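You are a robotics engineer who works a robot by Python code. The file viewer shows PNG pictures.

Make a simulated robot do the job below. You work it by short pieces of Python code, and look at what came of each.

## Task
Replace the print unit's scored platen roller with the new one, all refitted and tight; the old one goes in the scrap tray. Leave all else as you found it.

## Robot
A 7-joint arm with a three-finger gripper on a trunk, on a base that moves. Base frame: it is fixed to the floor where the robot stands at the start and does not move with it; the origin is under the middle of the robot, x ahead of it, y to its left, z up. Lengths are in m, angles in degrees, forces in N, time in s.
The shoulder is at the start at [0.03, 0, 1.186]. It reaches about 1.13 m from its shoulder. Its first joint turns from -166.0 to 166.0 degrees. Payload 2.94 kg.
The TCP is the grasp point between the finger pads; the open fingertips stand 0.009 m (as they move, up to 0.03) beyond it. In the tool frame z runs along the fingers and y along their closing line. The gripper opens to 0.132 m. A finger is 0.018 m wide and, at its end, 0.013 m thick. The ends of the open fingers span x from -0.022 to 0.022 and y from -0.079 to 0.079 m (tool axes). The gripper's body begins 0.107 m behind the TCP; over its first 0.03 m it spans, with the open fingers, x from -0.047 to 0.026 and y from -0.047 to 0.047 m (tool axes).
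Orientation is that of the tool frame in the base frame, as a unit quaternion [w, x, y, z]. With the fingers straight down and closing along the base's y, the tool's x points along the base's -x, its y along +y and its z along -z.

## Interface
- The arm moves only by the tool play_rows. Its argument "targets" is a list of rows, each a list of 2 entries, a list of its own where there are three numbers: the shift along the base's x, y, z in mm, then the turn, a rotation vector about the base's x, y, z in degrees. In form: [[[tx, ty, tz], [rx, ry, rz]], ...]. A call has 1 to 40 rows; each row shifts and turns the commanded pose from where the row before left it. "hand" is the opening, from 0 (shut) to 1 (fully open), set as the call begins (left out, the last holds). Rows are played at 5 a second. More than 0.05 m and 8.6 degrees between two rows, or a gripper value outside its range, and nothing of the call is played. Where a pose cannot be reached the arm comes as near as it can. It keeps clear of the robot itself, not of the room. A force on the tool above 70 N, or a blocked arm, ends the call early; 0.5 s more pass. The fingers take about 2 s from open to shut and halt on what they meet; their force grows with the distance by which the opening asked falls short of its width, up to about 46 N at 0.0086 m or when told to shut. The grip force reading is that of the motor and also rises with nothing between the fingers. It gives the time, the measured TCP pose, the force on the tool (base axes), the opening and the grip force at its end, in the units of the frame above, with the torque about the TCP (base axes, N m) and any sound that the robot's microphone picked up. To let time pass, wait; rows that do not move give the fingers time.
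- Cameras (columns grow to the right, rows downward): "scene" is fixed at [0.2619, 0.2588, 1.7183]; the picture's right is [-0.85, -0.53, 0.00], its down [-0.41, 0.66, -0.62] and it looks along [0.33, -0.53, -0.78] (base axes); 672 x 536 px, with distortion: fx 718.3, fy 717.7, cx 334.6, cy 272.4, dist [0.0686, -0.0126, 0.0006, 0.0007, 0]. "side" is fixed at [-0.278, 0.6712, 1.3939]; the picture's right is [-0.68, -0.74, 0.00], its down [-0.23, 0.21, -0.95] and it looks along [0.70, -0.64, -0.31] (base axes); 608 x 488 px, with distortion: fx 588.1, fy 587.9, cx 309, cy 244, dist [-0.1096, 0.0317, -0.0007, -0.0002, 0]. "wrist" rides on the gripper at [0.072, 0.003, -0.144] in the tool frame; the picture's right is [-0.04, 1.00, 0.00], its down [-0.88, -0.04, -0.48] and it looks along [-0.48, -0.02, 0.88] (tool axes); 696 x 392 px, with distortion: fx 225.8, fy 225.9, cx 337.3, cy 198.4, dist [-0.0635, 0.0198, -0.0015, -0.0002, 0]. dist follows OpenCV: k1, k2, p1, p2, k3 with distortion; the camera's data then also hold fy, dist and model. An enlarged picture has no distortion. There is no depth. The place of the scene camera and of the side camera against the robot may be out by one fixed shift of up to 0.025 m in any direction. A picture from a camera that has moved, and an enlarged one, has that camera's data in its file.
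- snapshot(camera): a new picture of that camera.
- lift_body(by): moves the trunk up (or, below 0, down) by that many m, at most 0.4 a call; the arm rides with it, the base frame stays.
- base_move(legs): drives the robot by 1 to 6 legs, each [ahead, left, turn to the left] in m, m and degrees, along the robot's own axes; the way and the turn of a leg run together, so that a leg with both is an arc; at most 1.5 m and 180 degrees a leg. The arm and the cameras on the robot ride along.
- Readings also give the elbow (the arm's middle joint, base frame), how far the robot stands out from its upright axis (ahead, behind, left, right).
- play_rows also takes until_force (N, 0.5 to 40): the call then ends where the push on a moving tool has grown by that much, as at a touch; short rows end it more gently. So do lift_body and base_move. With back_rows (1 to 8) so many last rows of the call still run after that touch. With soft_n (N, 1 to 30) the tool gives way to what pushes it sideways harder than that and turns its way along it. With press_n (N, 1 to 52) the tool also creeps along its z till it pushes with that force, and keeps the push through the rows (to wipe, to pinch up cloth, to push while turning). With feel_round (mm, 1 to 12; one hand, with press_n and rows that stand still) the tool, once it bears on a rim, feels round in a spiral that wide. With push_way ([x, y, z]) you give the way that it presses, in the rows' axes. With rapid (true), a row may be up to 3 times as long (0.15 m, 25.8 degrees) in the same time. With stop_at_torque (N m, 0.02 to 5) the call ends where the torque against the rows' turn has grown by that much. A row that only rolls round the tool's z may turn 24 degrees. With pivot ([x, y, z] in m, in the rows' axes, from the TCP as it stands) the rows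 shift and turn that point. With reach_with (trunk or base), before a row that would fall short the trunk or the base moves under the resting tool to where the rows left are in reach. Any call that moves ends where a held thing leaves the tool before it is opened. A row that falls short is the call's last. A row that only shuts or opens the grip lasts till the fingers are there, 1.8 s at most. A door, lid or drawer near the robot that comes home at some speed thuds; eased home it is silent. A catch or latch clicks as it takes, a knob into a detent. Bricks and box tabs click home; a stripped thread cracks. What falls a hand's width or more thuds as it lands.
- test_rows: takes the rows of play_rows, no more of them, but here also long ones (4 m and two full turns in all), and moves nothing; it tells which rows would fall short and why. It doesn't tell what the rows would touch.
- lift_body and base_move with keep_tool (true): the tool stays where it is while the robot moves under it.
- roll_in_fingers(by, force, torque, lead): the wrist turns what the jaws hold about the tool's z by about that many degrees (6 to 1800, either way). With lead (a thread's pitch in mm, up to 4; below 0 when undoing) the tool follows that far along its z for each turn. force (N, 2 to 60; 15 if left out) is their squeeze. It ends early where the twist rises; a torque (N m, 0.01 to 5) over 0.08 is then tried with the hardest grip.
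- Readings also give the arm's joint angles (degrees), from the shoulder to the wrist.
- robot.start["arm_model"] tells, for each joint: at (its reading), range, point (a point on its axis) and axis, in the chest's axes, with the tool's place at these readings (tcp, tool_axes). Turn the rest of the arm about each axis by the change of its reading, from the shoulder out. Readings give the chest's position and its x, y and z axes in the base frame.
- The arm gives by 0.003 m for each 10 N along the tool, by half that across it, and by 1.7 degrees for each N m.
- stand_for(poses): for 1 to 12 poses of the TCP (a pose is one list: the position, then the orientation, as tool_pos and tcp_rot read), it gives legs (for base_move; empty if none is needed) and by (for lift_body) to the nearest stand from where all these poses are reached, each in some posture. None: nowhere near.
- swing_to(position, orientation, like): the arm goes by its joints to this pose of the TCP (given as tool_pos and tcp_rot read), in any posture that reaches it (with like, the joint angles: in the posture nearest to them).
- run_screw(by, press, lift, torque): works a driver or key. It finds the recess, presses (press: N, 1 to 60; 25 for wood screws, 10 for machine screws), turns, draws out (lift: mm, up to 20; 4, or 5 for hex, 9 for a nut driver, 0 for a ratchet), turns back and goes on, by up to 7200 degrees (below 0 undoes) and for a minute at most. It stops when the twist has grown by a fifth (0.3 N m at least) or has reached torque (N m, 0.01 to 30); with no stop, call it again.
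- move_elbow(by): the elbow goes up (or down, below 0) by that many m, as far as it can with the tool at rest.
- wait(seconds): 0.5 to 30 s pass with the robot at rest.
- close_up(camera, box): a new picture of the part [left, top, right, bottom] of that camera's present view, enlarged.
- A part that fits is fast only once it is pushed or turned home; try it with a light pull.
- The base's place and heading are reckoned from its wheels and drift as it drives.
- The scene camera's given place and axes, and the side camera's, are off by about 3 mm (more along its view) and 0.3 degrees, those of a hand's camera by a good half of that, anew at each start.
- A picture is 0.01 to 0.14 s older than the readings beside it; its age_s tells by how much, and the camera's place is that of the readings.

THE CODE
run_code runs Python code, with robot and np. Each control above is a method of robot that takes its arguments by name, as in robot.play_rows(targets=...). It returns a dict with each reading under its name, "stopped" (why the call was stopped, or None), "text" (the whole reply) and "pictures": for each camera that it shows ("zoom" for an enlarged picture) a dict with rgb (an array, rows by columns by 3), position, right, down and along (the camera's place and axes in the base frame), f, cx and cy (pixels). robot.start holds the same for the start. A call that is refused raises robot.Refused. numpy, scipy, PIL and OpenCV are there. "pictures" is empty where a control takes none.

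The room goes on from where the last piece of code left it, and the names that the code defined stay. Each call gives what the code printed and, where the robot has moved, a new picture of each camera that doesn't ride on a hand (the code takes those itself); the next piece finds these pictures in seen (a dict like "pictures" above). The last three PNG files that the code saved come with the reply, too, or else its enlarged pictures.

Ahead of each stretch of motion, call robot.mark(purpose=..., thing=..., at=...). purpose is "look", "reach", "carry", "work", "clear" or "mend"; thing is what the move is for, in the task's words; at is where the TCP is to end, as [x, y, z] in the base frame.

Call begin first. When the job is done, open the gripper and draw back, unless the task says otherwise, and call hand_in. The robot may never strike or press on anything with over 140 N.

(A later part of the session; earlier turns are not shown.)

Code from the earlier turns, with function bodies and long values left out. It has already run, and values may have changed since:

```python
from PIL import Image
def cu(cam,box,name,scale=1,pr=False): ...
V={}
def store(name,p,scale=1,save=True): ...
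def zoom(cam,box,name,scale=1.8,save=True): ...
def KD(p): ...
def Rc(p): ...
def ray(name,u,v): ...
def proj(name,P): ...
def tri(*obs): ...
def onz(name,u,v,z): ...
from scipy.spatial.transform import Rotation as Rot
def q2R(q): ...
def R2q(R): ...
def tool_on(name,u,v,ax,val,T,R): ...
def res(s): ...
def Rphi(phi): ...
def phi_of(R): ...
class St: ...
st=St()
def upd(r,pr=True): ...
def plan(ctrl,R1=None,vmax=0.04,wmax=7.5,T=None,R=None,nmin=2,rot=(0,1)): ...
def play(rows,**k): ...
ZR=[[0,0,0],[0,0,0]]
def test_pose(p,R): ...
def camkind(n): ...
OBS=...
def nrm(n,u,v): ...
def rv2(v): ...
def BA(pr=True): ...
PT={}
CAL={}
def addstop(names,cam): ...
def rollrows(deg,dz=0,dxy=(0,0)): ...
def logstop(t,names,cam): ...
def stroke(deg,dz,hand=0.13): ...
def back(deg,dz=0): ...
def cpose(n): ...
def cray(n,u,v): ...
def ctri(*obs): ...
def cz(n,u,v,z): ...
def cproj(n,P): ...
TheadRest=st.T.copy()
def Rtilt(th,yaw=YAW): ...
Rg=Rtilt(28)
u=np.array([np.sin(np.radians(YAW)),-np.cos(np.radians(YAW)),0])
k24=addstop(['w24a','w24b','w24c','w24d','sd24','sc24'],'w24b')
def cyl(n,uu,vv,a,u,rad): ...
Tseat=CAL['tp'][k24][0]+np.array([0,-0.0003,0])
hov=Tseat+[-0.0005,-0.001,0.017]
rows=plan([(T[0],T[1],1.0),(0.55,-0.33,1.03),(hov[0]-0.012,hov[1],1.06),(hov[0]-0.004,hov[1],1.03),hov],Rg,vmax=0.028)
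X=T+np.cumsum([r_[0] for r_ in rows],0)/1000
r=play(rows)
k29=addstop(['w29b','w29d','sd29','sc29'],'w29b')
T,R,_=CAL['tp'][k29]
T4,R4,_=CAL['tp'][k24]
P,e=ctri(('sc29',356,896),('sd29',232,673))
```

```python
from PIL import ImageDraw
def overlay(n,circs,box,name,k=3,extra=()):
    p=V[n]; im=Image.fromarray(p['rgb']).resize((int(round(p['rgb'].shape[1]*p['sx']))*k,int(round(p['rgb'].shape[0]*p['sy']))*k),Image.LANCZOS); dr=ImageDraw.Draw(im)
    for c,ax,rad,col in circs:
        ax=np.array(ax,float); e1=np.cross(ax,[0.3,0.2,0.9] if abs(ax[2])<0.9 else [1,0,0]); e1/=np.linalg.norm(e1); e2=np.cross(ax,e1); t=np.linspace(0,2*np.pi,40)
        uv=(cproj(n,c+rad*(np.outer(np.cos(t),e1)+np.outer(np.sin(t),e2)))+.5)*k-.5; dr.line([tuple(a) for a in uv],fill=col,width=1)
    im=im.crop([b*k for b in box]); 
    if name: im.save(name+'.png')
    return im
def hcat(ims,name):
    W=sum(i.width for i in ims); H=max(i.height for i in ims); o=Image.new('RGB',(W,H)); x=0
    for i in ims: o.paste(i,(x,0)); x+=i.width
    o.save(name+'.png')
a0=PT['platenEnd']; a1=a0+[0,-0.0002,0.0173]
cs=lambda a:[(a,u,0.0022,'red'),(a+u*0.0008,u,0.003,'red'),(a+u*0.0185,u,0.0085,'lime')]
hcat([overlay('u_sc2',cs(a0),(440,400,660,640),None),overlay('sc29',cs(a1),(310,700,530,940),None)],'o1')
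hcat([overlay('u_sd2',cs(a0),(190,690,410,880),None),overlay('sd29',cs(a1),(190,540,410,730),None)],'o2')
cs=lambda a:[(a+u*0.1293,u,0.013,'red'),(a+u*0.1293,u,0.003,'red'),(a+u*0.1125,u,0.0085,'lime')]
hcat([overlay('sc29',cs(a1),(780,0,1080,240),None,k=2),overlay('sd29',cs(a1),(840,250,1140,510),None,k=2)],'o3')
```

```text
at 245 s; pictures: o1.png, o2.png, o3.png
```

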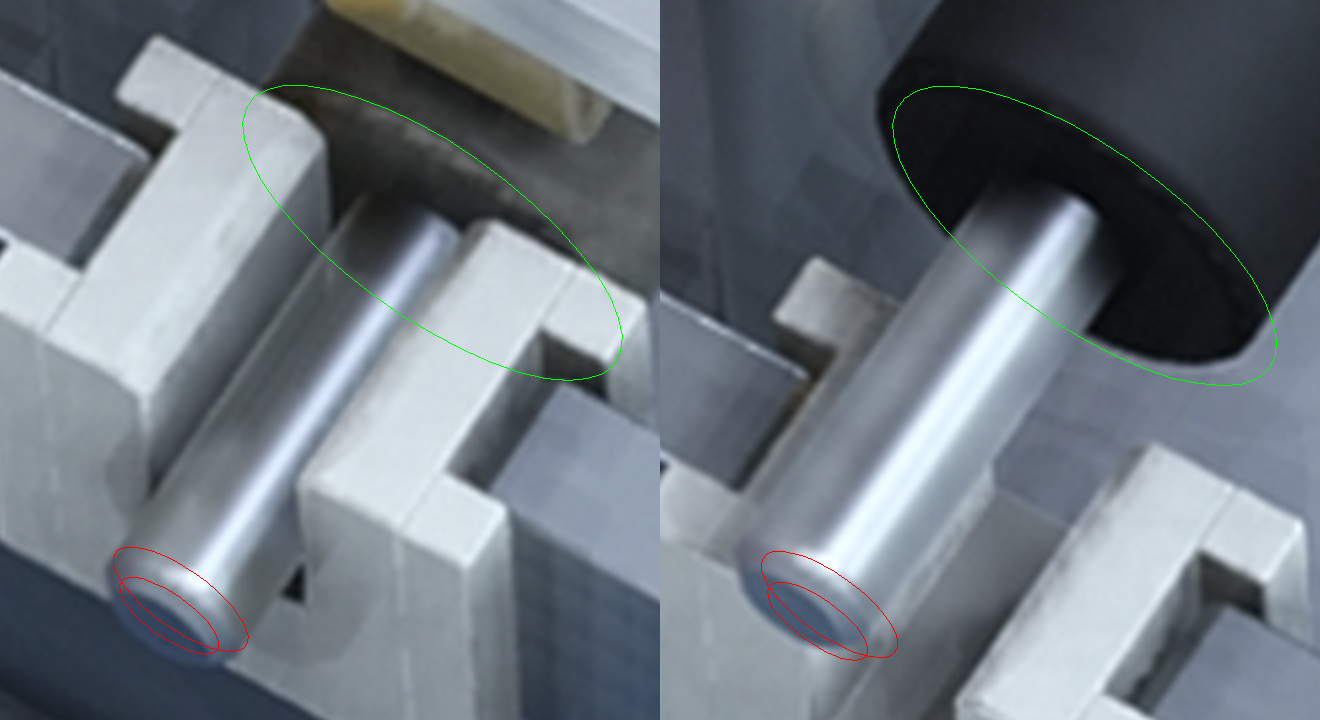

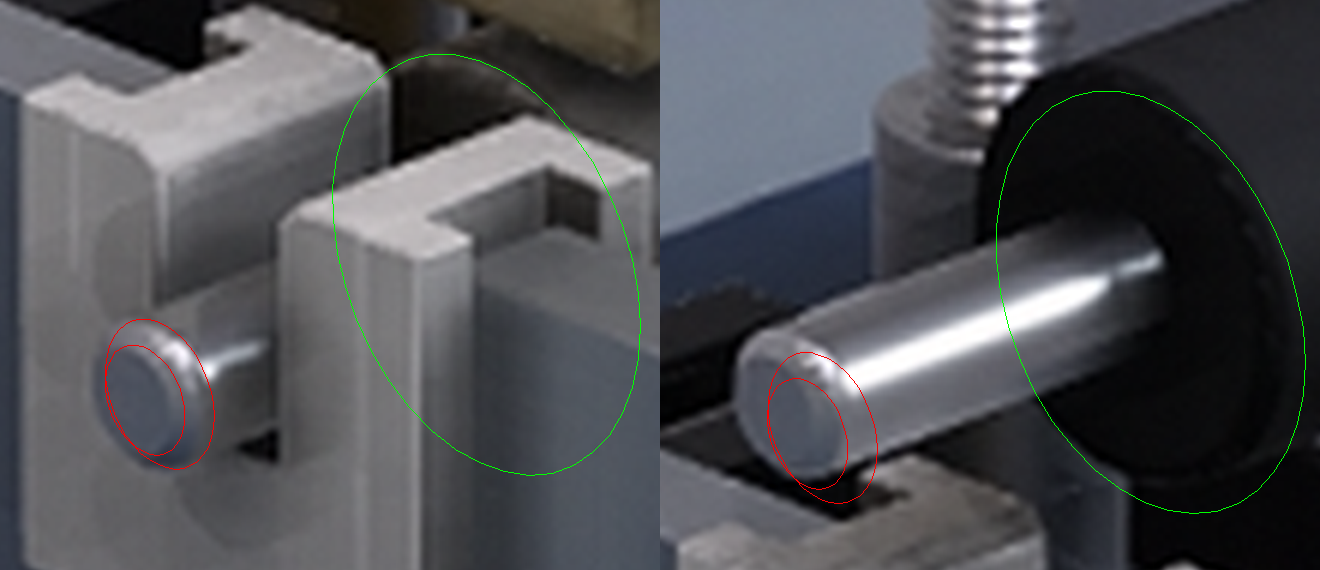

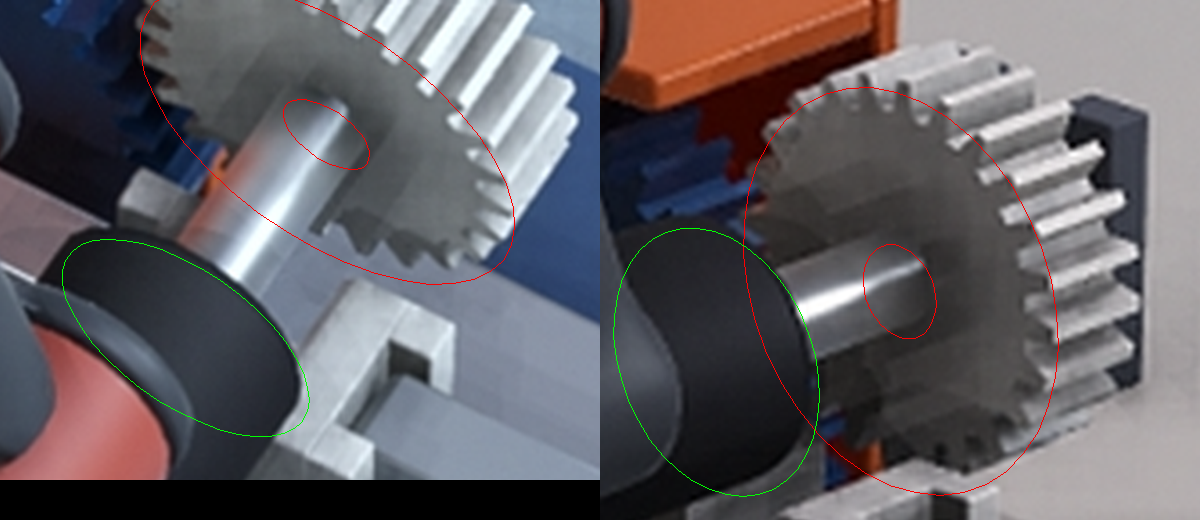

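```python
r=play([[[-0.35,0.05,-1.5],[0,0.1,0]],[[-0.35,0.05,-2.5],[0,0.1,0]]]+[[[0,0.03,-2.5],[0,0.07,0]]]*3+[[[0,0,-1.5],[0,0,0]]]*7,until_force=6); print(r['text'])
zoom('wrist',[285,70,401,136],'w30b'); zoom('side',[295,255,365,311],'sd30',2); zoom('scene',[326,325,376,365],'gear2');
```

```text
t=248.3 T=[ 0.5298 -0.1366  0.9305] phi=-178.49 zax=[-0.4716 -0.0117 -0.8817] F=[ 0.5 -0.5 -1.5] M=[ 0.04 -0.04  0.06] gap=0.0168 gf=38.5 stop=stopped in row 12: the force on the tool changed by as much as was asked; the commanded pose now lies on the row's line, as far along as the tool got j7=-99.6
clock: 248.3
tool_pos: [0.5298, -0.1366, 0.9305]
tcp_rot: [0.174, 0.695, -0.677, -0.17]
ft_force: [0.5, -0.5, -1.5]
ft_torque: [0.04, -0.04, 0.06]
finger_gap: 0.0168
grasp_force: 38.5
joint angles: [12.1, 31.3, 28.6, 78.6, -6.8, 68.8, -99.6]
elbow: [0.3527, -0.0686, 1.4526]
joints allow a turn about the tool's z of: [270.0, -70.0]
trunk travel left (down, up): [-0.25, 0.29]
robot x, y, heading: [-0.0015, -0.0002, -0.0]
stands out: [0.715, 0.27, 0.27, 0.27]
chest position: [0.0077, -0.0001, 1.186]
chest axes: [[1.0, 0.0, -0.0056], [0.0, 1.0, 0.0002], [0.0056, -0.0002, 1.0]]
stopped in row 12: the force on the tool changed by as much as was asked; the commanded pose now lies on the row's line, as far along as the tool got
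at 248 s; pictures: scene, side, w30b.png, sd30.png, gear2.png
```

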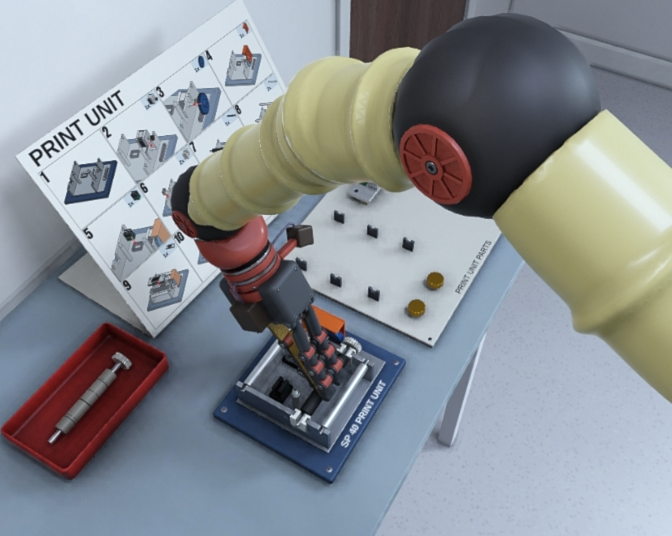

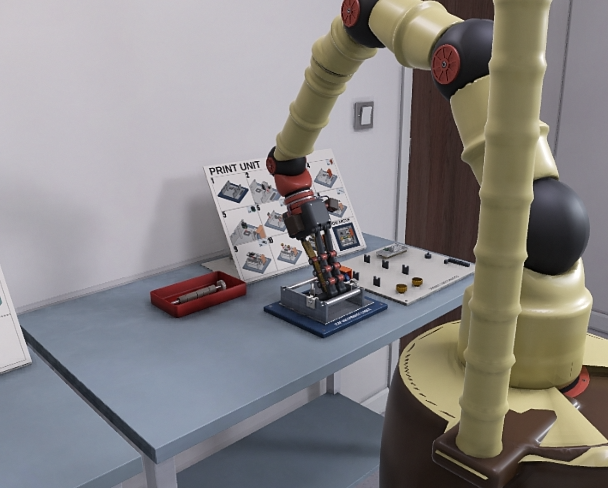

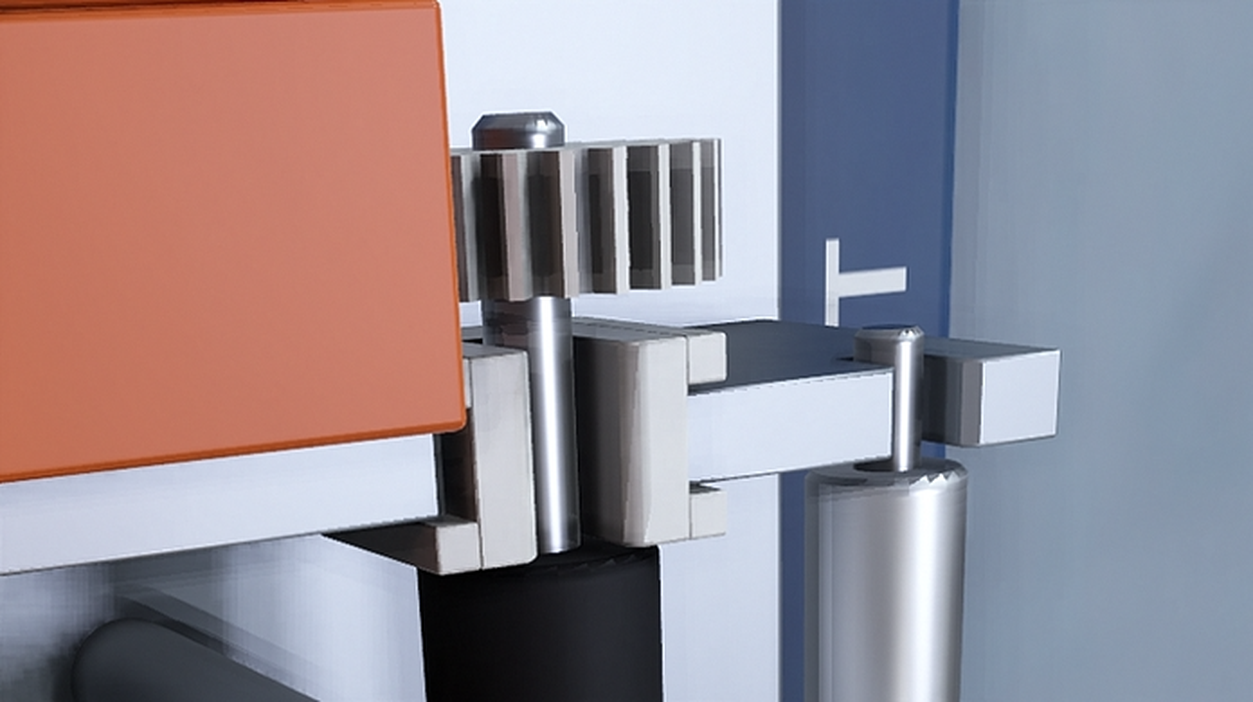

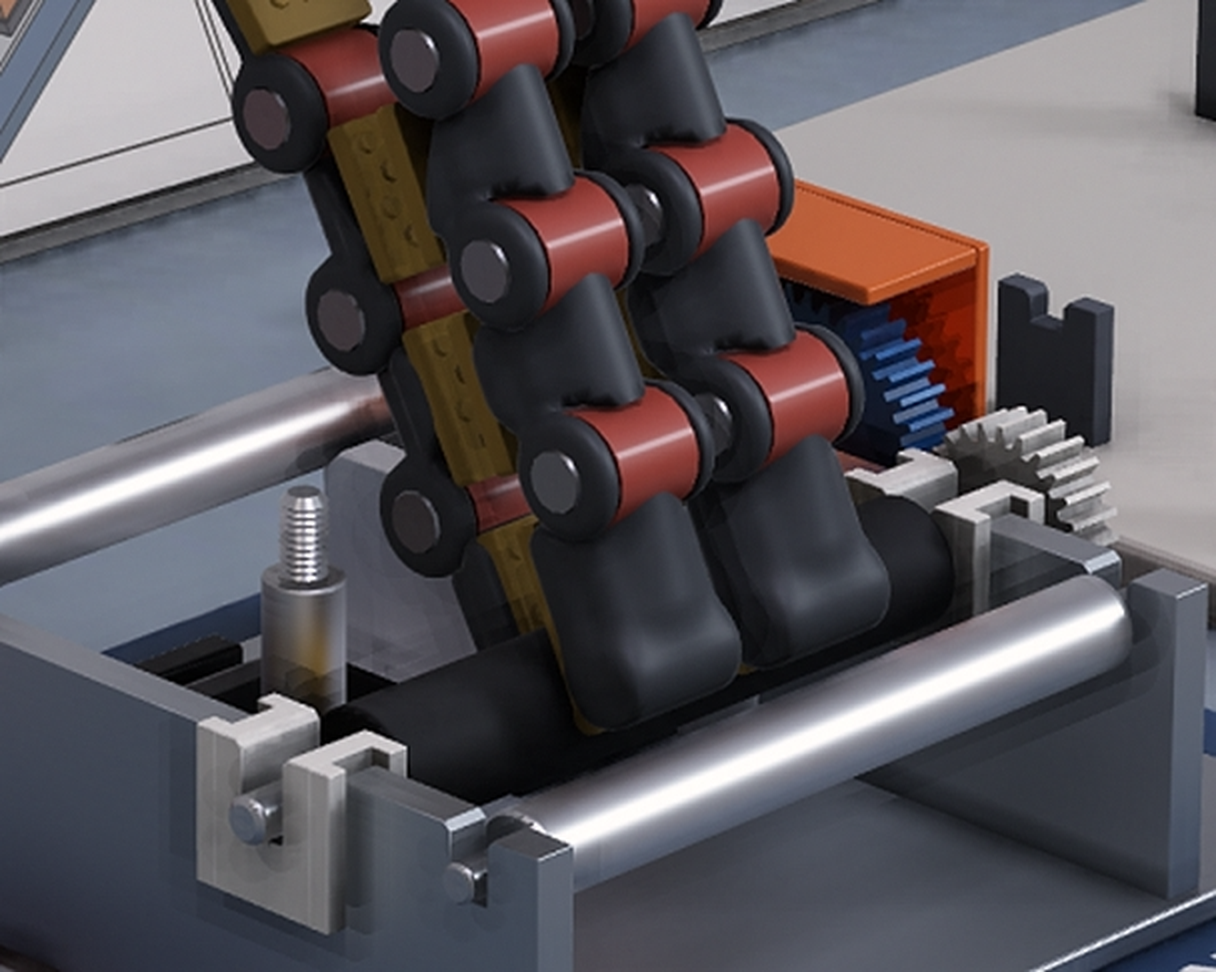

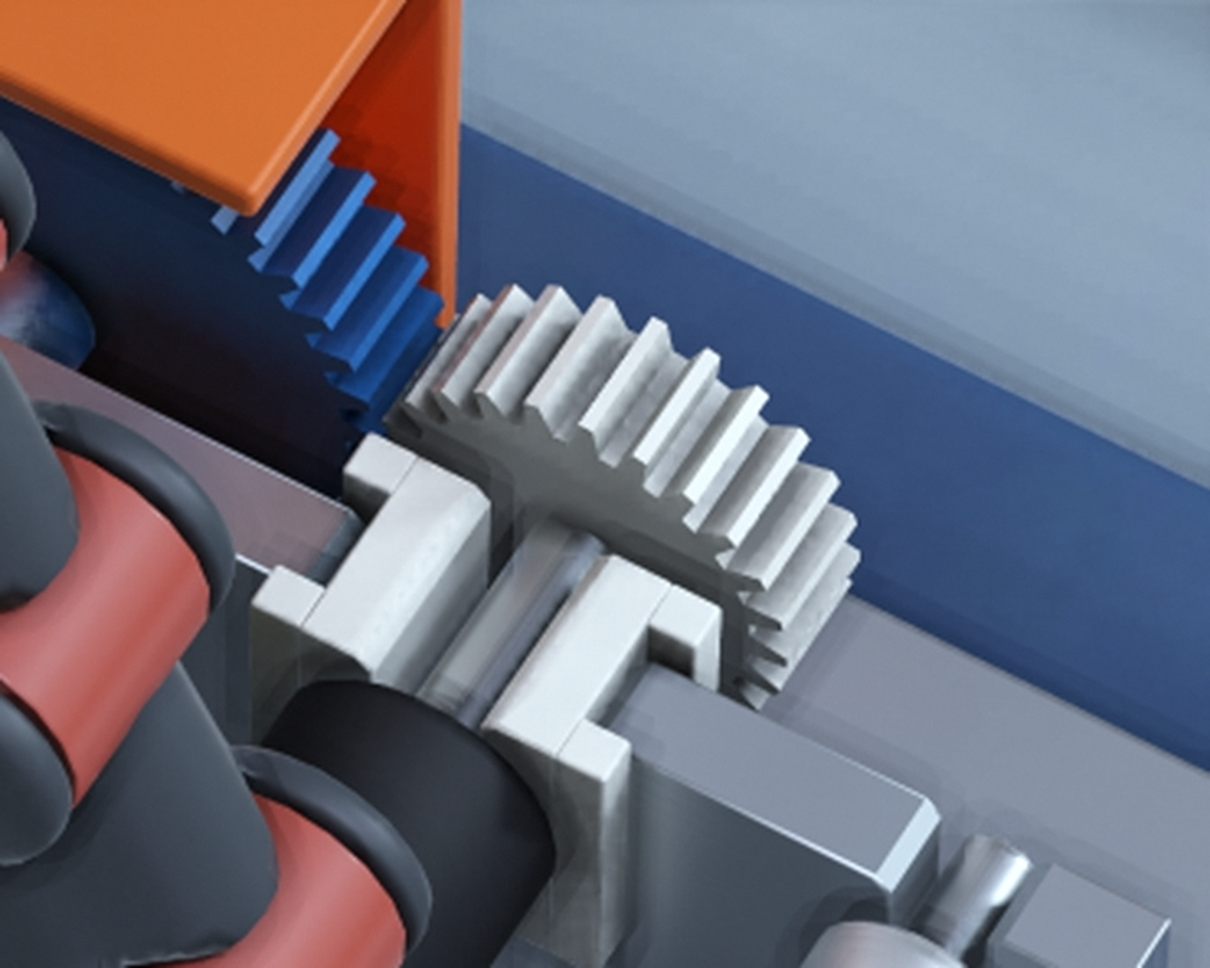

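```python
robot.mark(purpose="work",thing="new platen roller",at=[float(a) for a in Tseat])
r=play([[[0.4,0.5,0],[0,0,0.15]],[[0.4,0.5,0],[0,0,0.15]],ZR,[[0,0,-1.2],[0,0,0]],[[0,0,-1.2],[0,0,0]],ZR,ZR]); print(r.get('mean force'))
zoom('wrist',[285,70,401,136],'w31b'); zoom('side',[295,255,365,311],'sd31',2); zoom('scene',[326,325,376,365],'gear3');
```

```text
t=249.7 T=[ 0.5328 -0.1342  0.931 ] phi=-178.44 zax=[-0.4767 -0.0148 -0.8789] F=[-3.3 -1.3  7.2] M=[0.   0.16 0.07] gap=0.0168 gf=38.8 stop=None j7=-99.5
[-2.89, -1.42, 7.65]
at 250 s; pictures: scene, side, w31b.png, sd31.png, gear3.png
```

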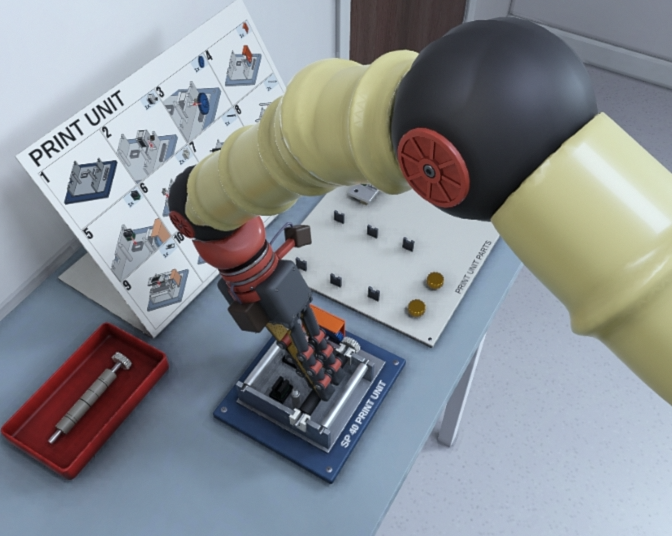

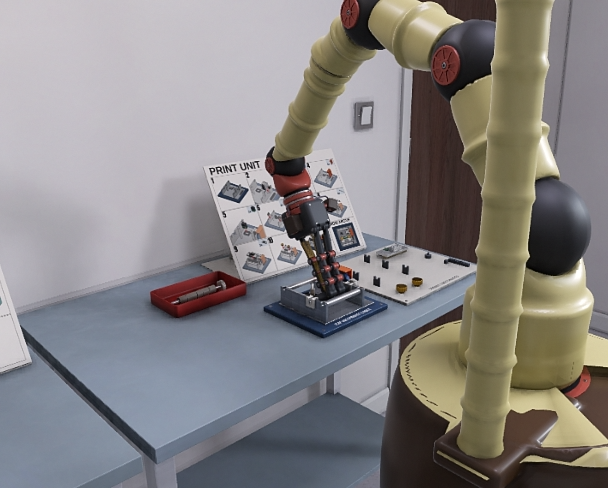

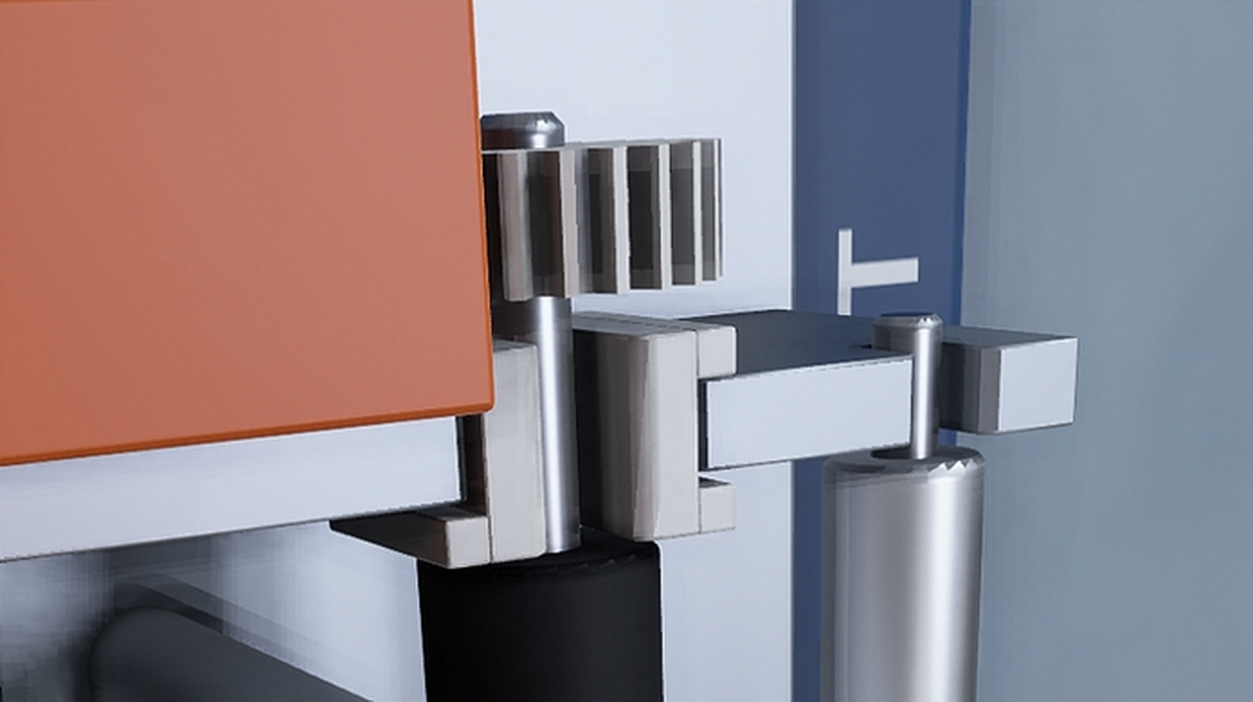

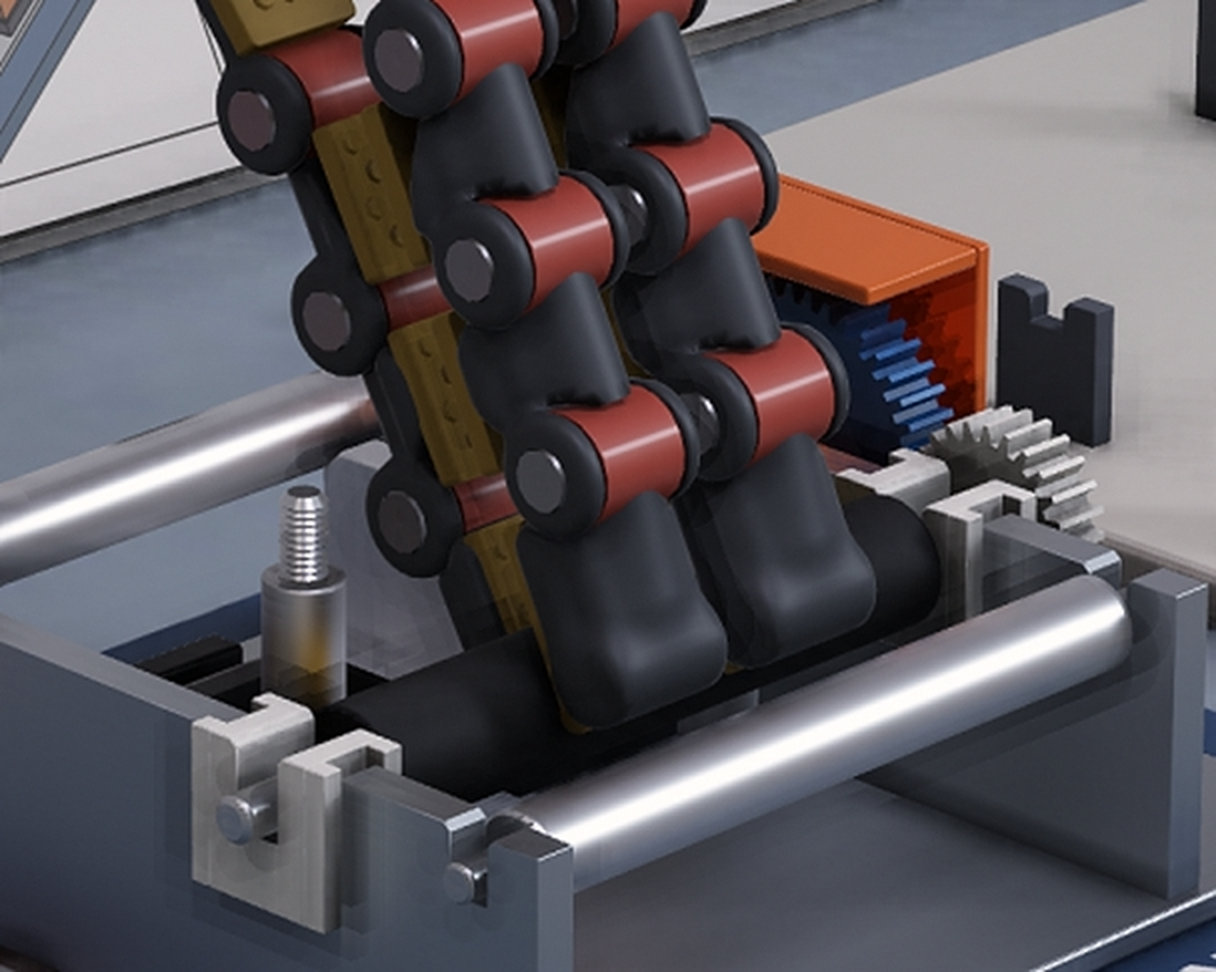

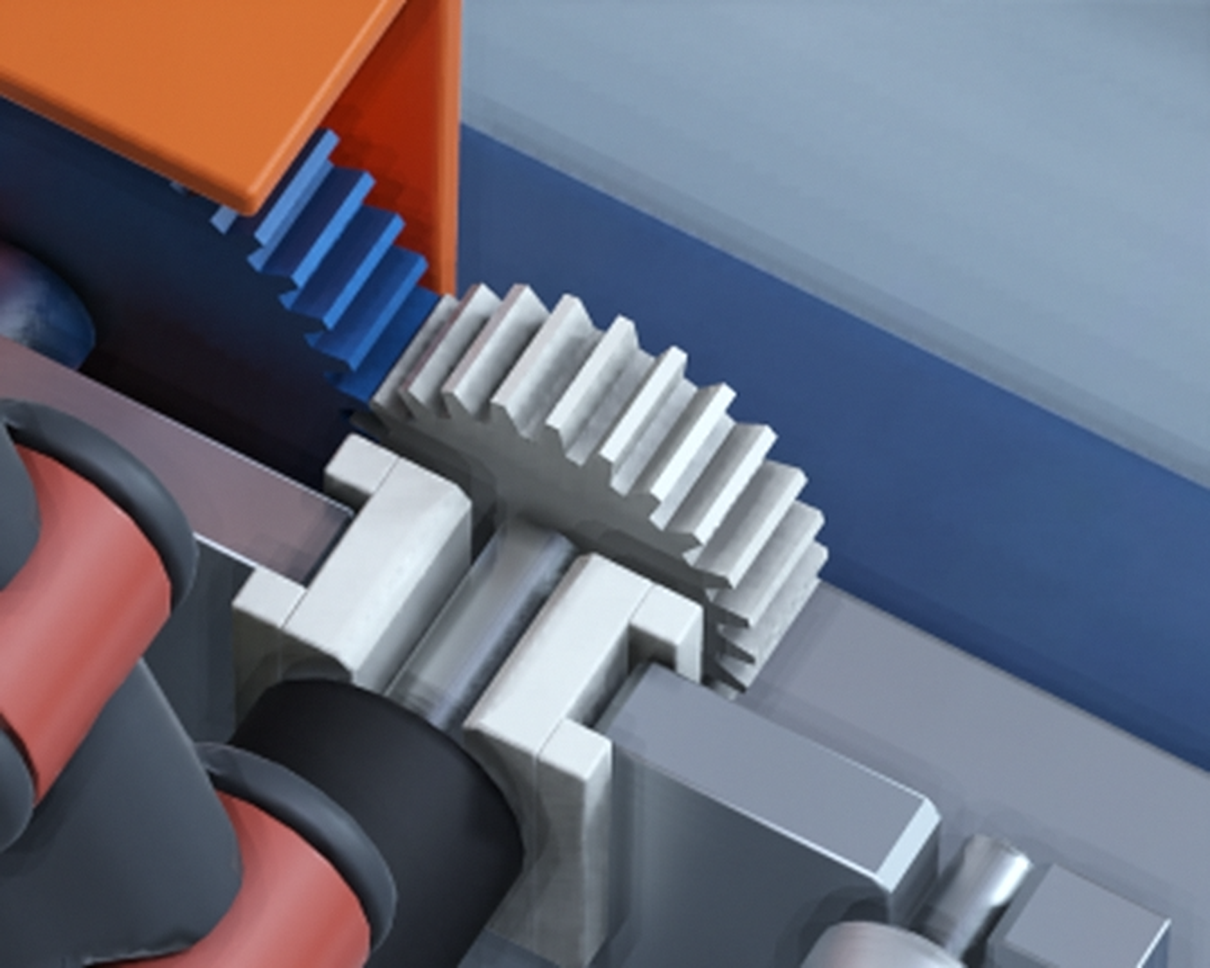

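```python
robot.mark(purpose="clear",thing="new platen roller",at=[0.548,-0.136,0.965])
r=play([[[-0.3,0,2.0],[0,0,0]]])
zt=st.R[:,2]
rows=plan([st.T-zt*0.02,st.T-zt*0.03+[0,0,0.012]],vmax=0.015)
r=play([ZR]+rows,hand=0.19)
zoom('scene',[262,335,374,425],'sc32'); zoom('side',[295,255,365,311],'sd32',2); zoom('scene',[335,150,405,206],'sc32b'); zoom('side',[360,220,430,276],'sd32b',2,save=False);
```

```text
t=250.1 T=[ 0.5328 -0.1342  0.931 ] phi=-178.44 zax=[-0.4767 -0.0148 -0.8789] F=[-4.3 -2.7  3.8] M=[-0.06  0.14  0.03] gap=0.0168 gf=38.5 stop=None j7=-99.5
t=252.6 T=[ 0.5468 -0.1358  0.9679] phi=-178.55 zax=[-0.4704 -0.0158 -0.8823] F=[ 0.2  0.1 -0.4] M=[-0.02  0.01  0.03] gap=0.0243 gf=0.0 stop=None j7=-99.8
at 253 s; pictures: scene, side, sc32.png, sd32.png, sc32b.png
```

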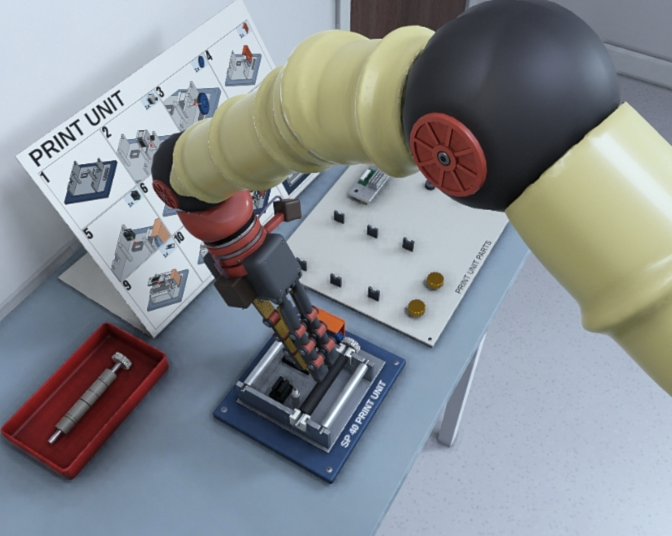

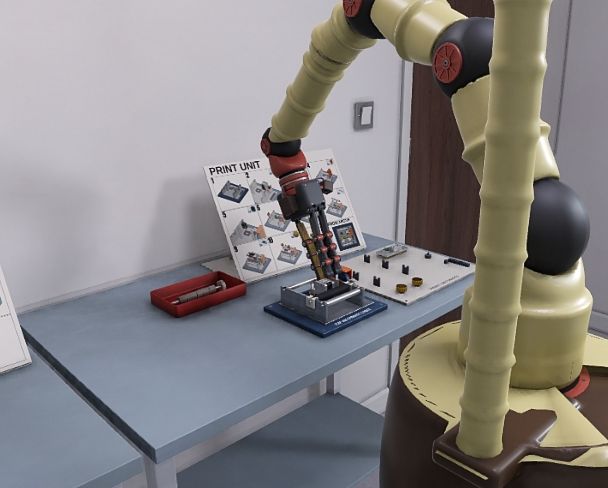

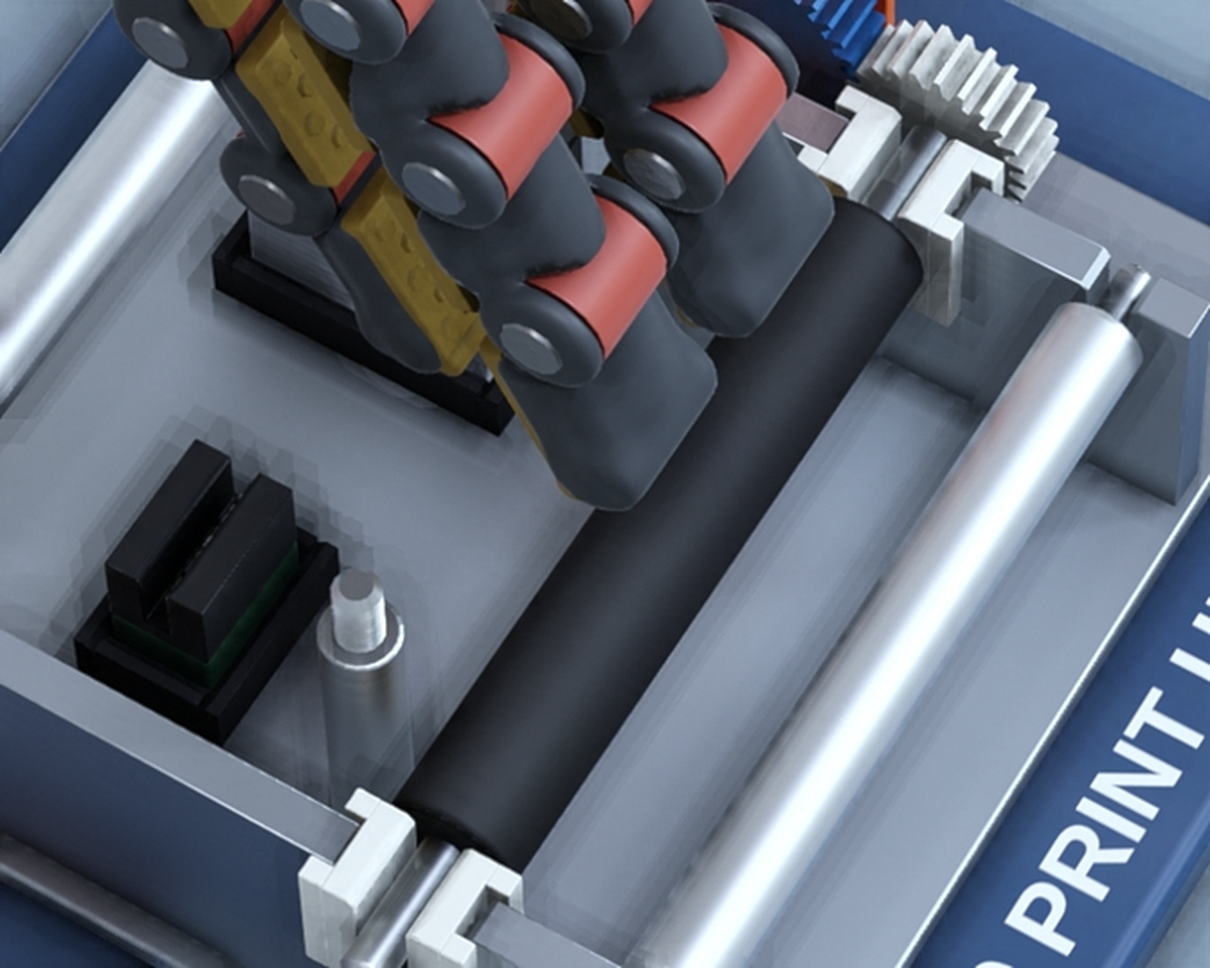

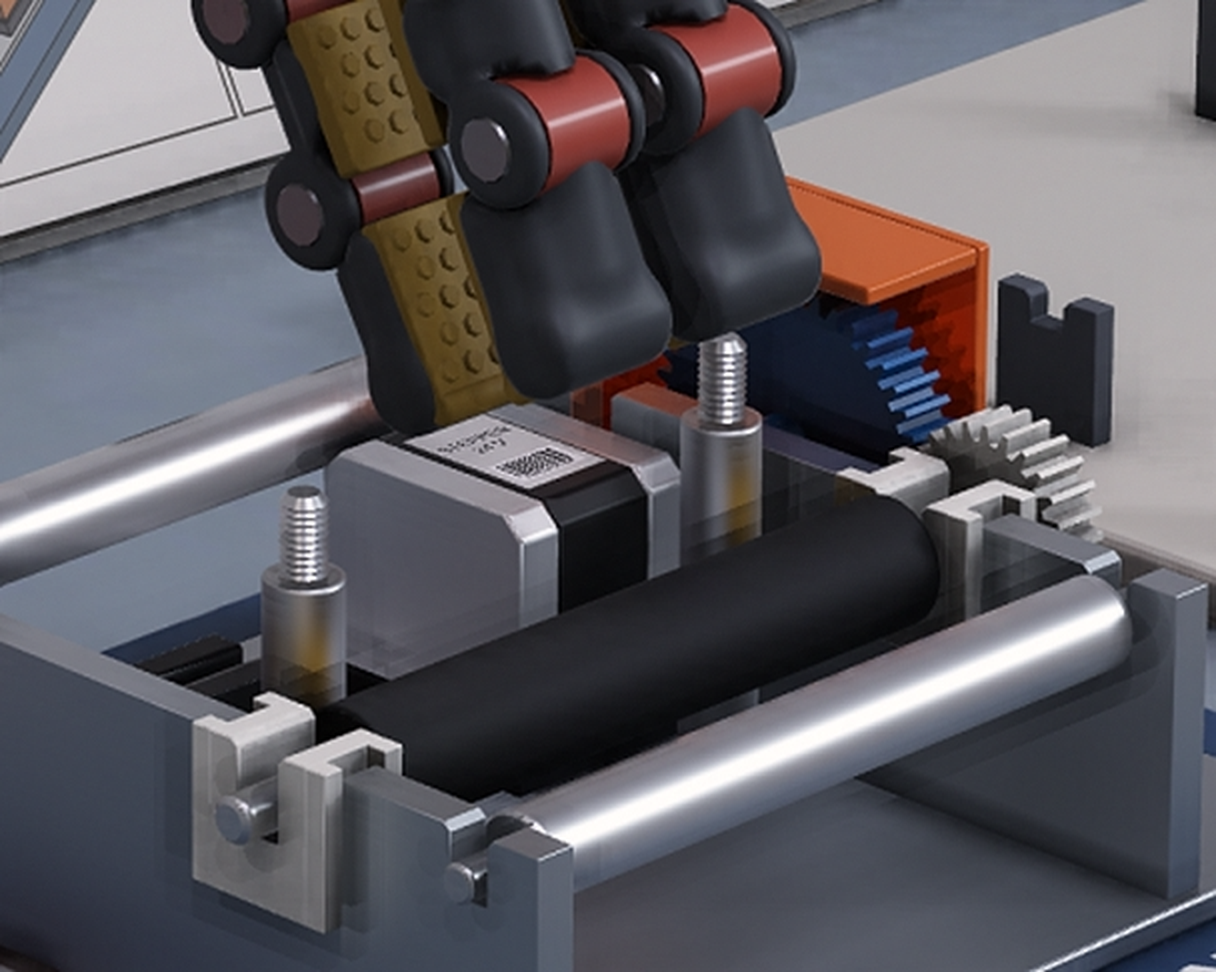

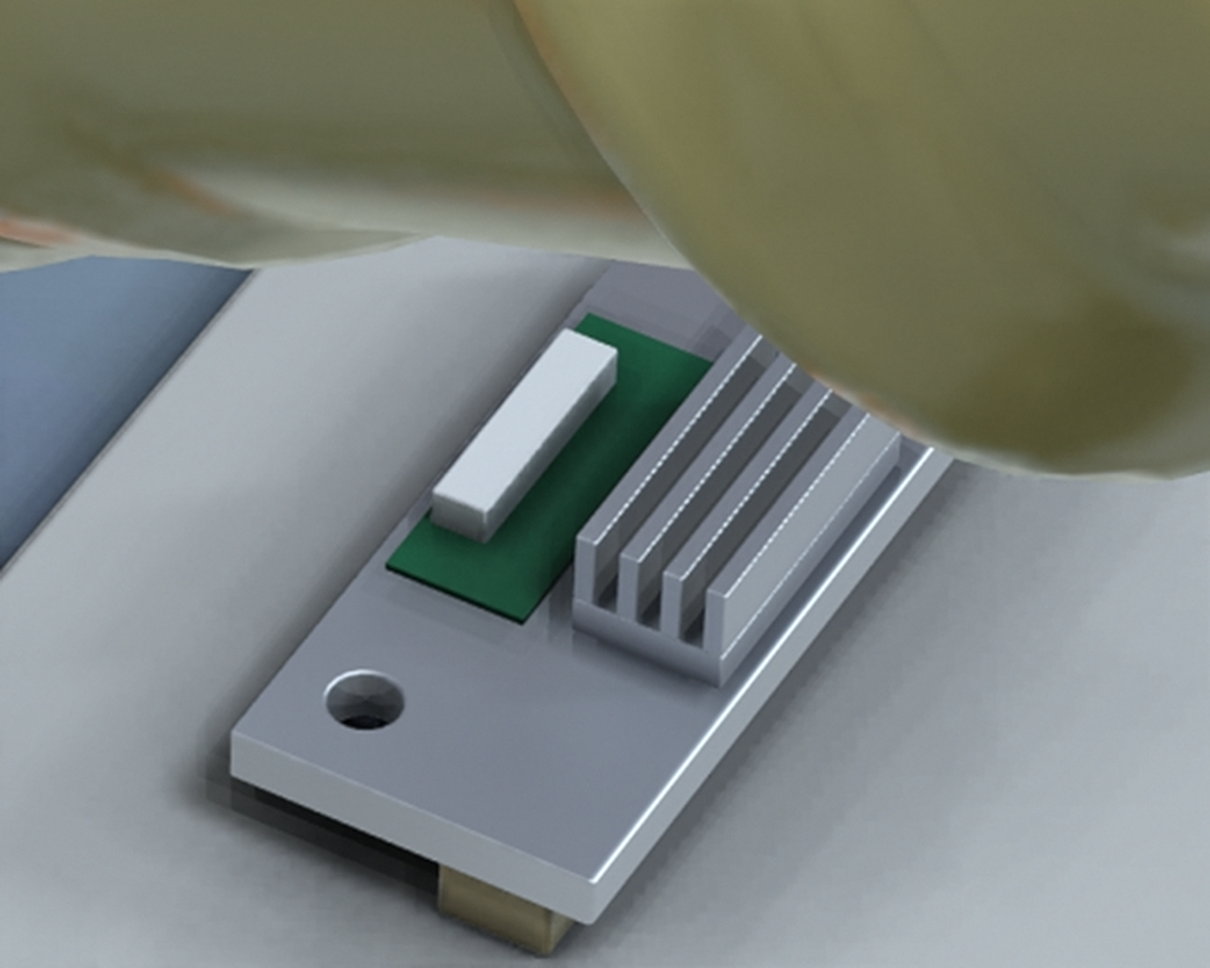

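```python
robot.mark(purpose="reach",thing="print head",at=[float(a) for a in TheadRest])
T=st.T; hov=TheadRest+[0,0,0.016]
rows=plan([(T[0]+0.005,T[1],1.04),(0.61,-0.33,1.02),(hov[0],hov[1],1.0),hov],Rphi(181.5),vmax=0.04,rot=(0.08,0.8))
X=T+np.cumsum([r_[0] for r_ in rows],0)/1000; print(X[:6])
r=play(rows,hand=0.38)
zoom('wrist',[255,90,415,235],'w33a'); zoom('side',[360,220,430,276],'sd33',2); zoom('scene',[325,130,437,220],'sc33');
```

```text
[[ 0.5476 -0.1367  0.9756]
 [ 0.5528 -0.1494  0.9939]
 [ 0.5644 -0.1834  1.0081]
 [ 0.5762 -0.2201  1.0135]
 [ 0.588  -0.2571  1.0148]
 [ 0.5997 -0.2942  1.0134]]
t=256.6 T=[ 0.6706 -0.5119  0.9211] phi=-178.22 zax=[-0.0071  0.0041 -1.    ] F=[0.2 0.4 0.3] M=[-0.01 -0.01 -0.02] gap=0.05 gf=0.1 stop=None j7=-130.5
at 257 s; pictures: scene, side, w33a.png, sd33.png, sc33.png
```

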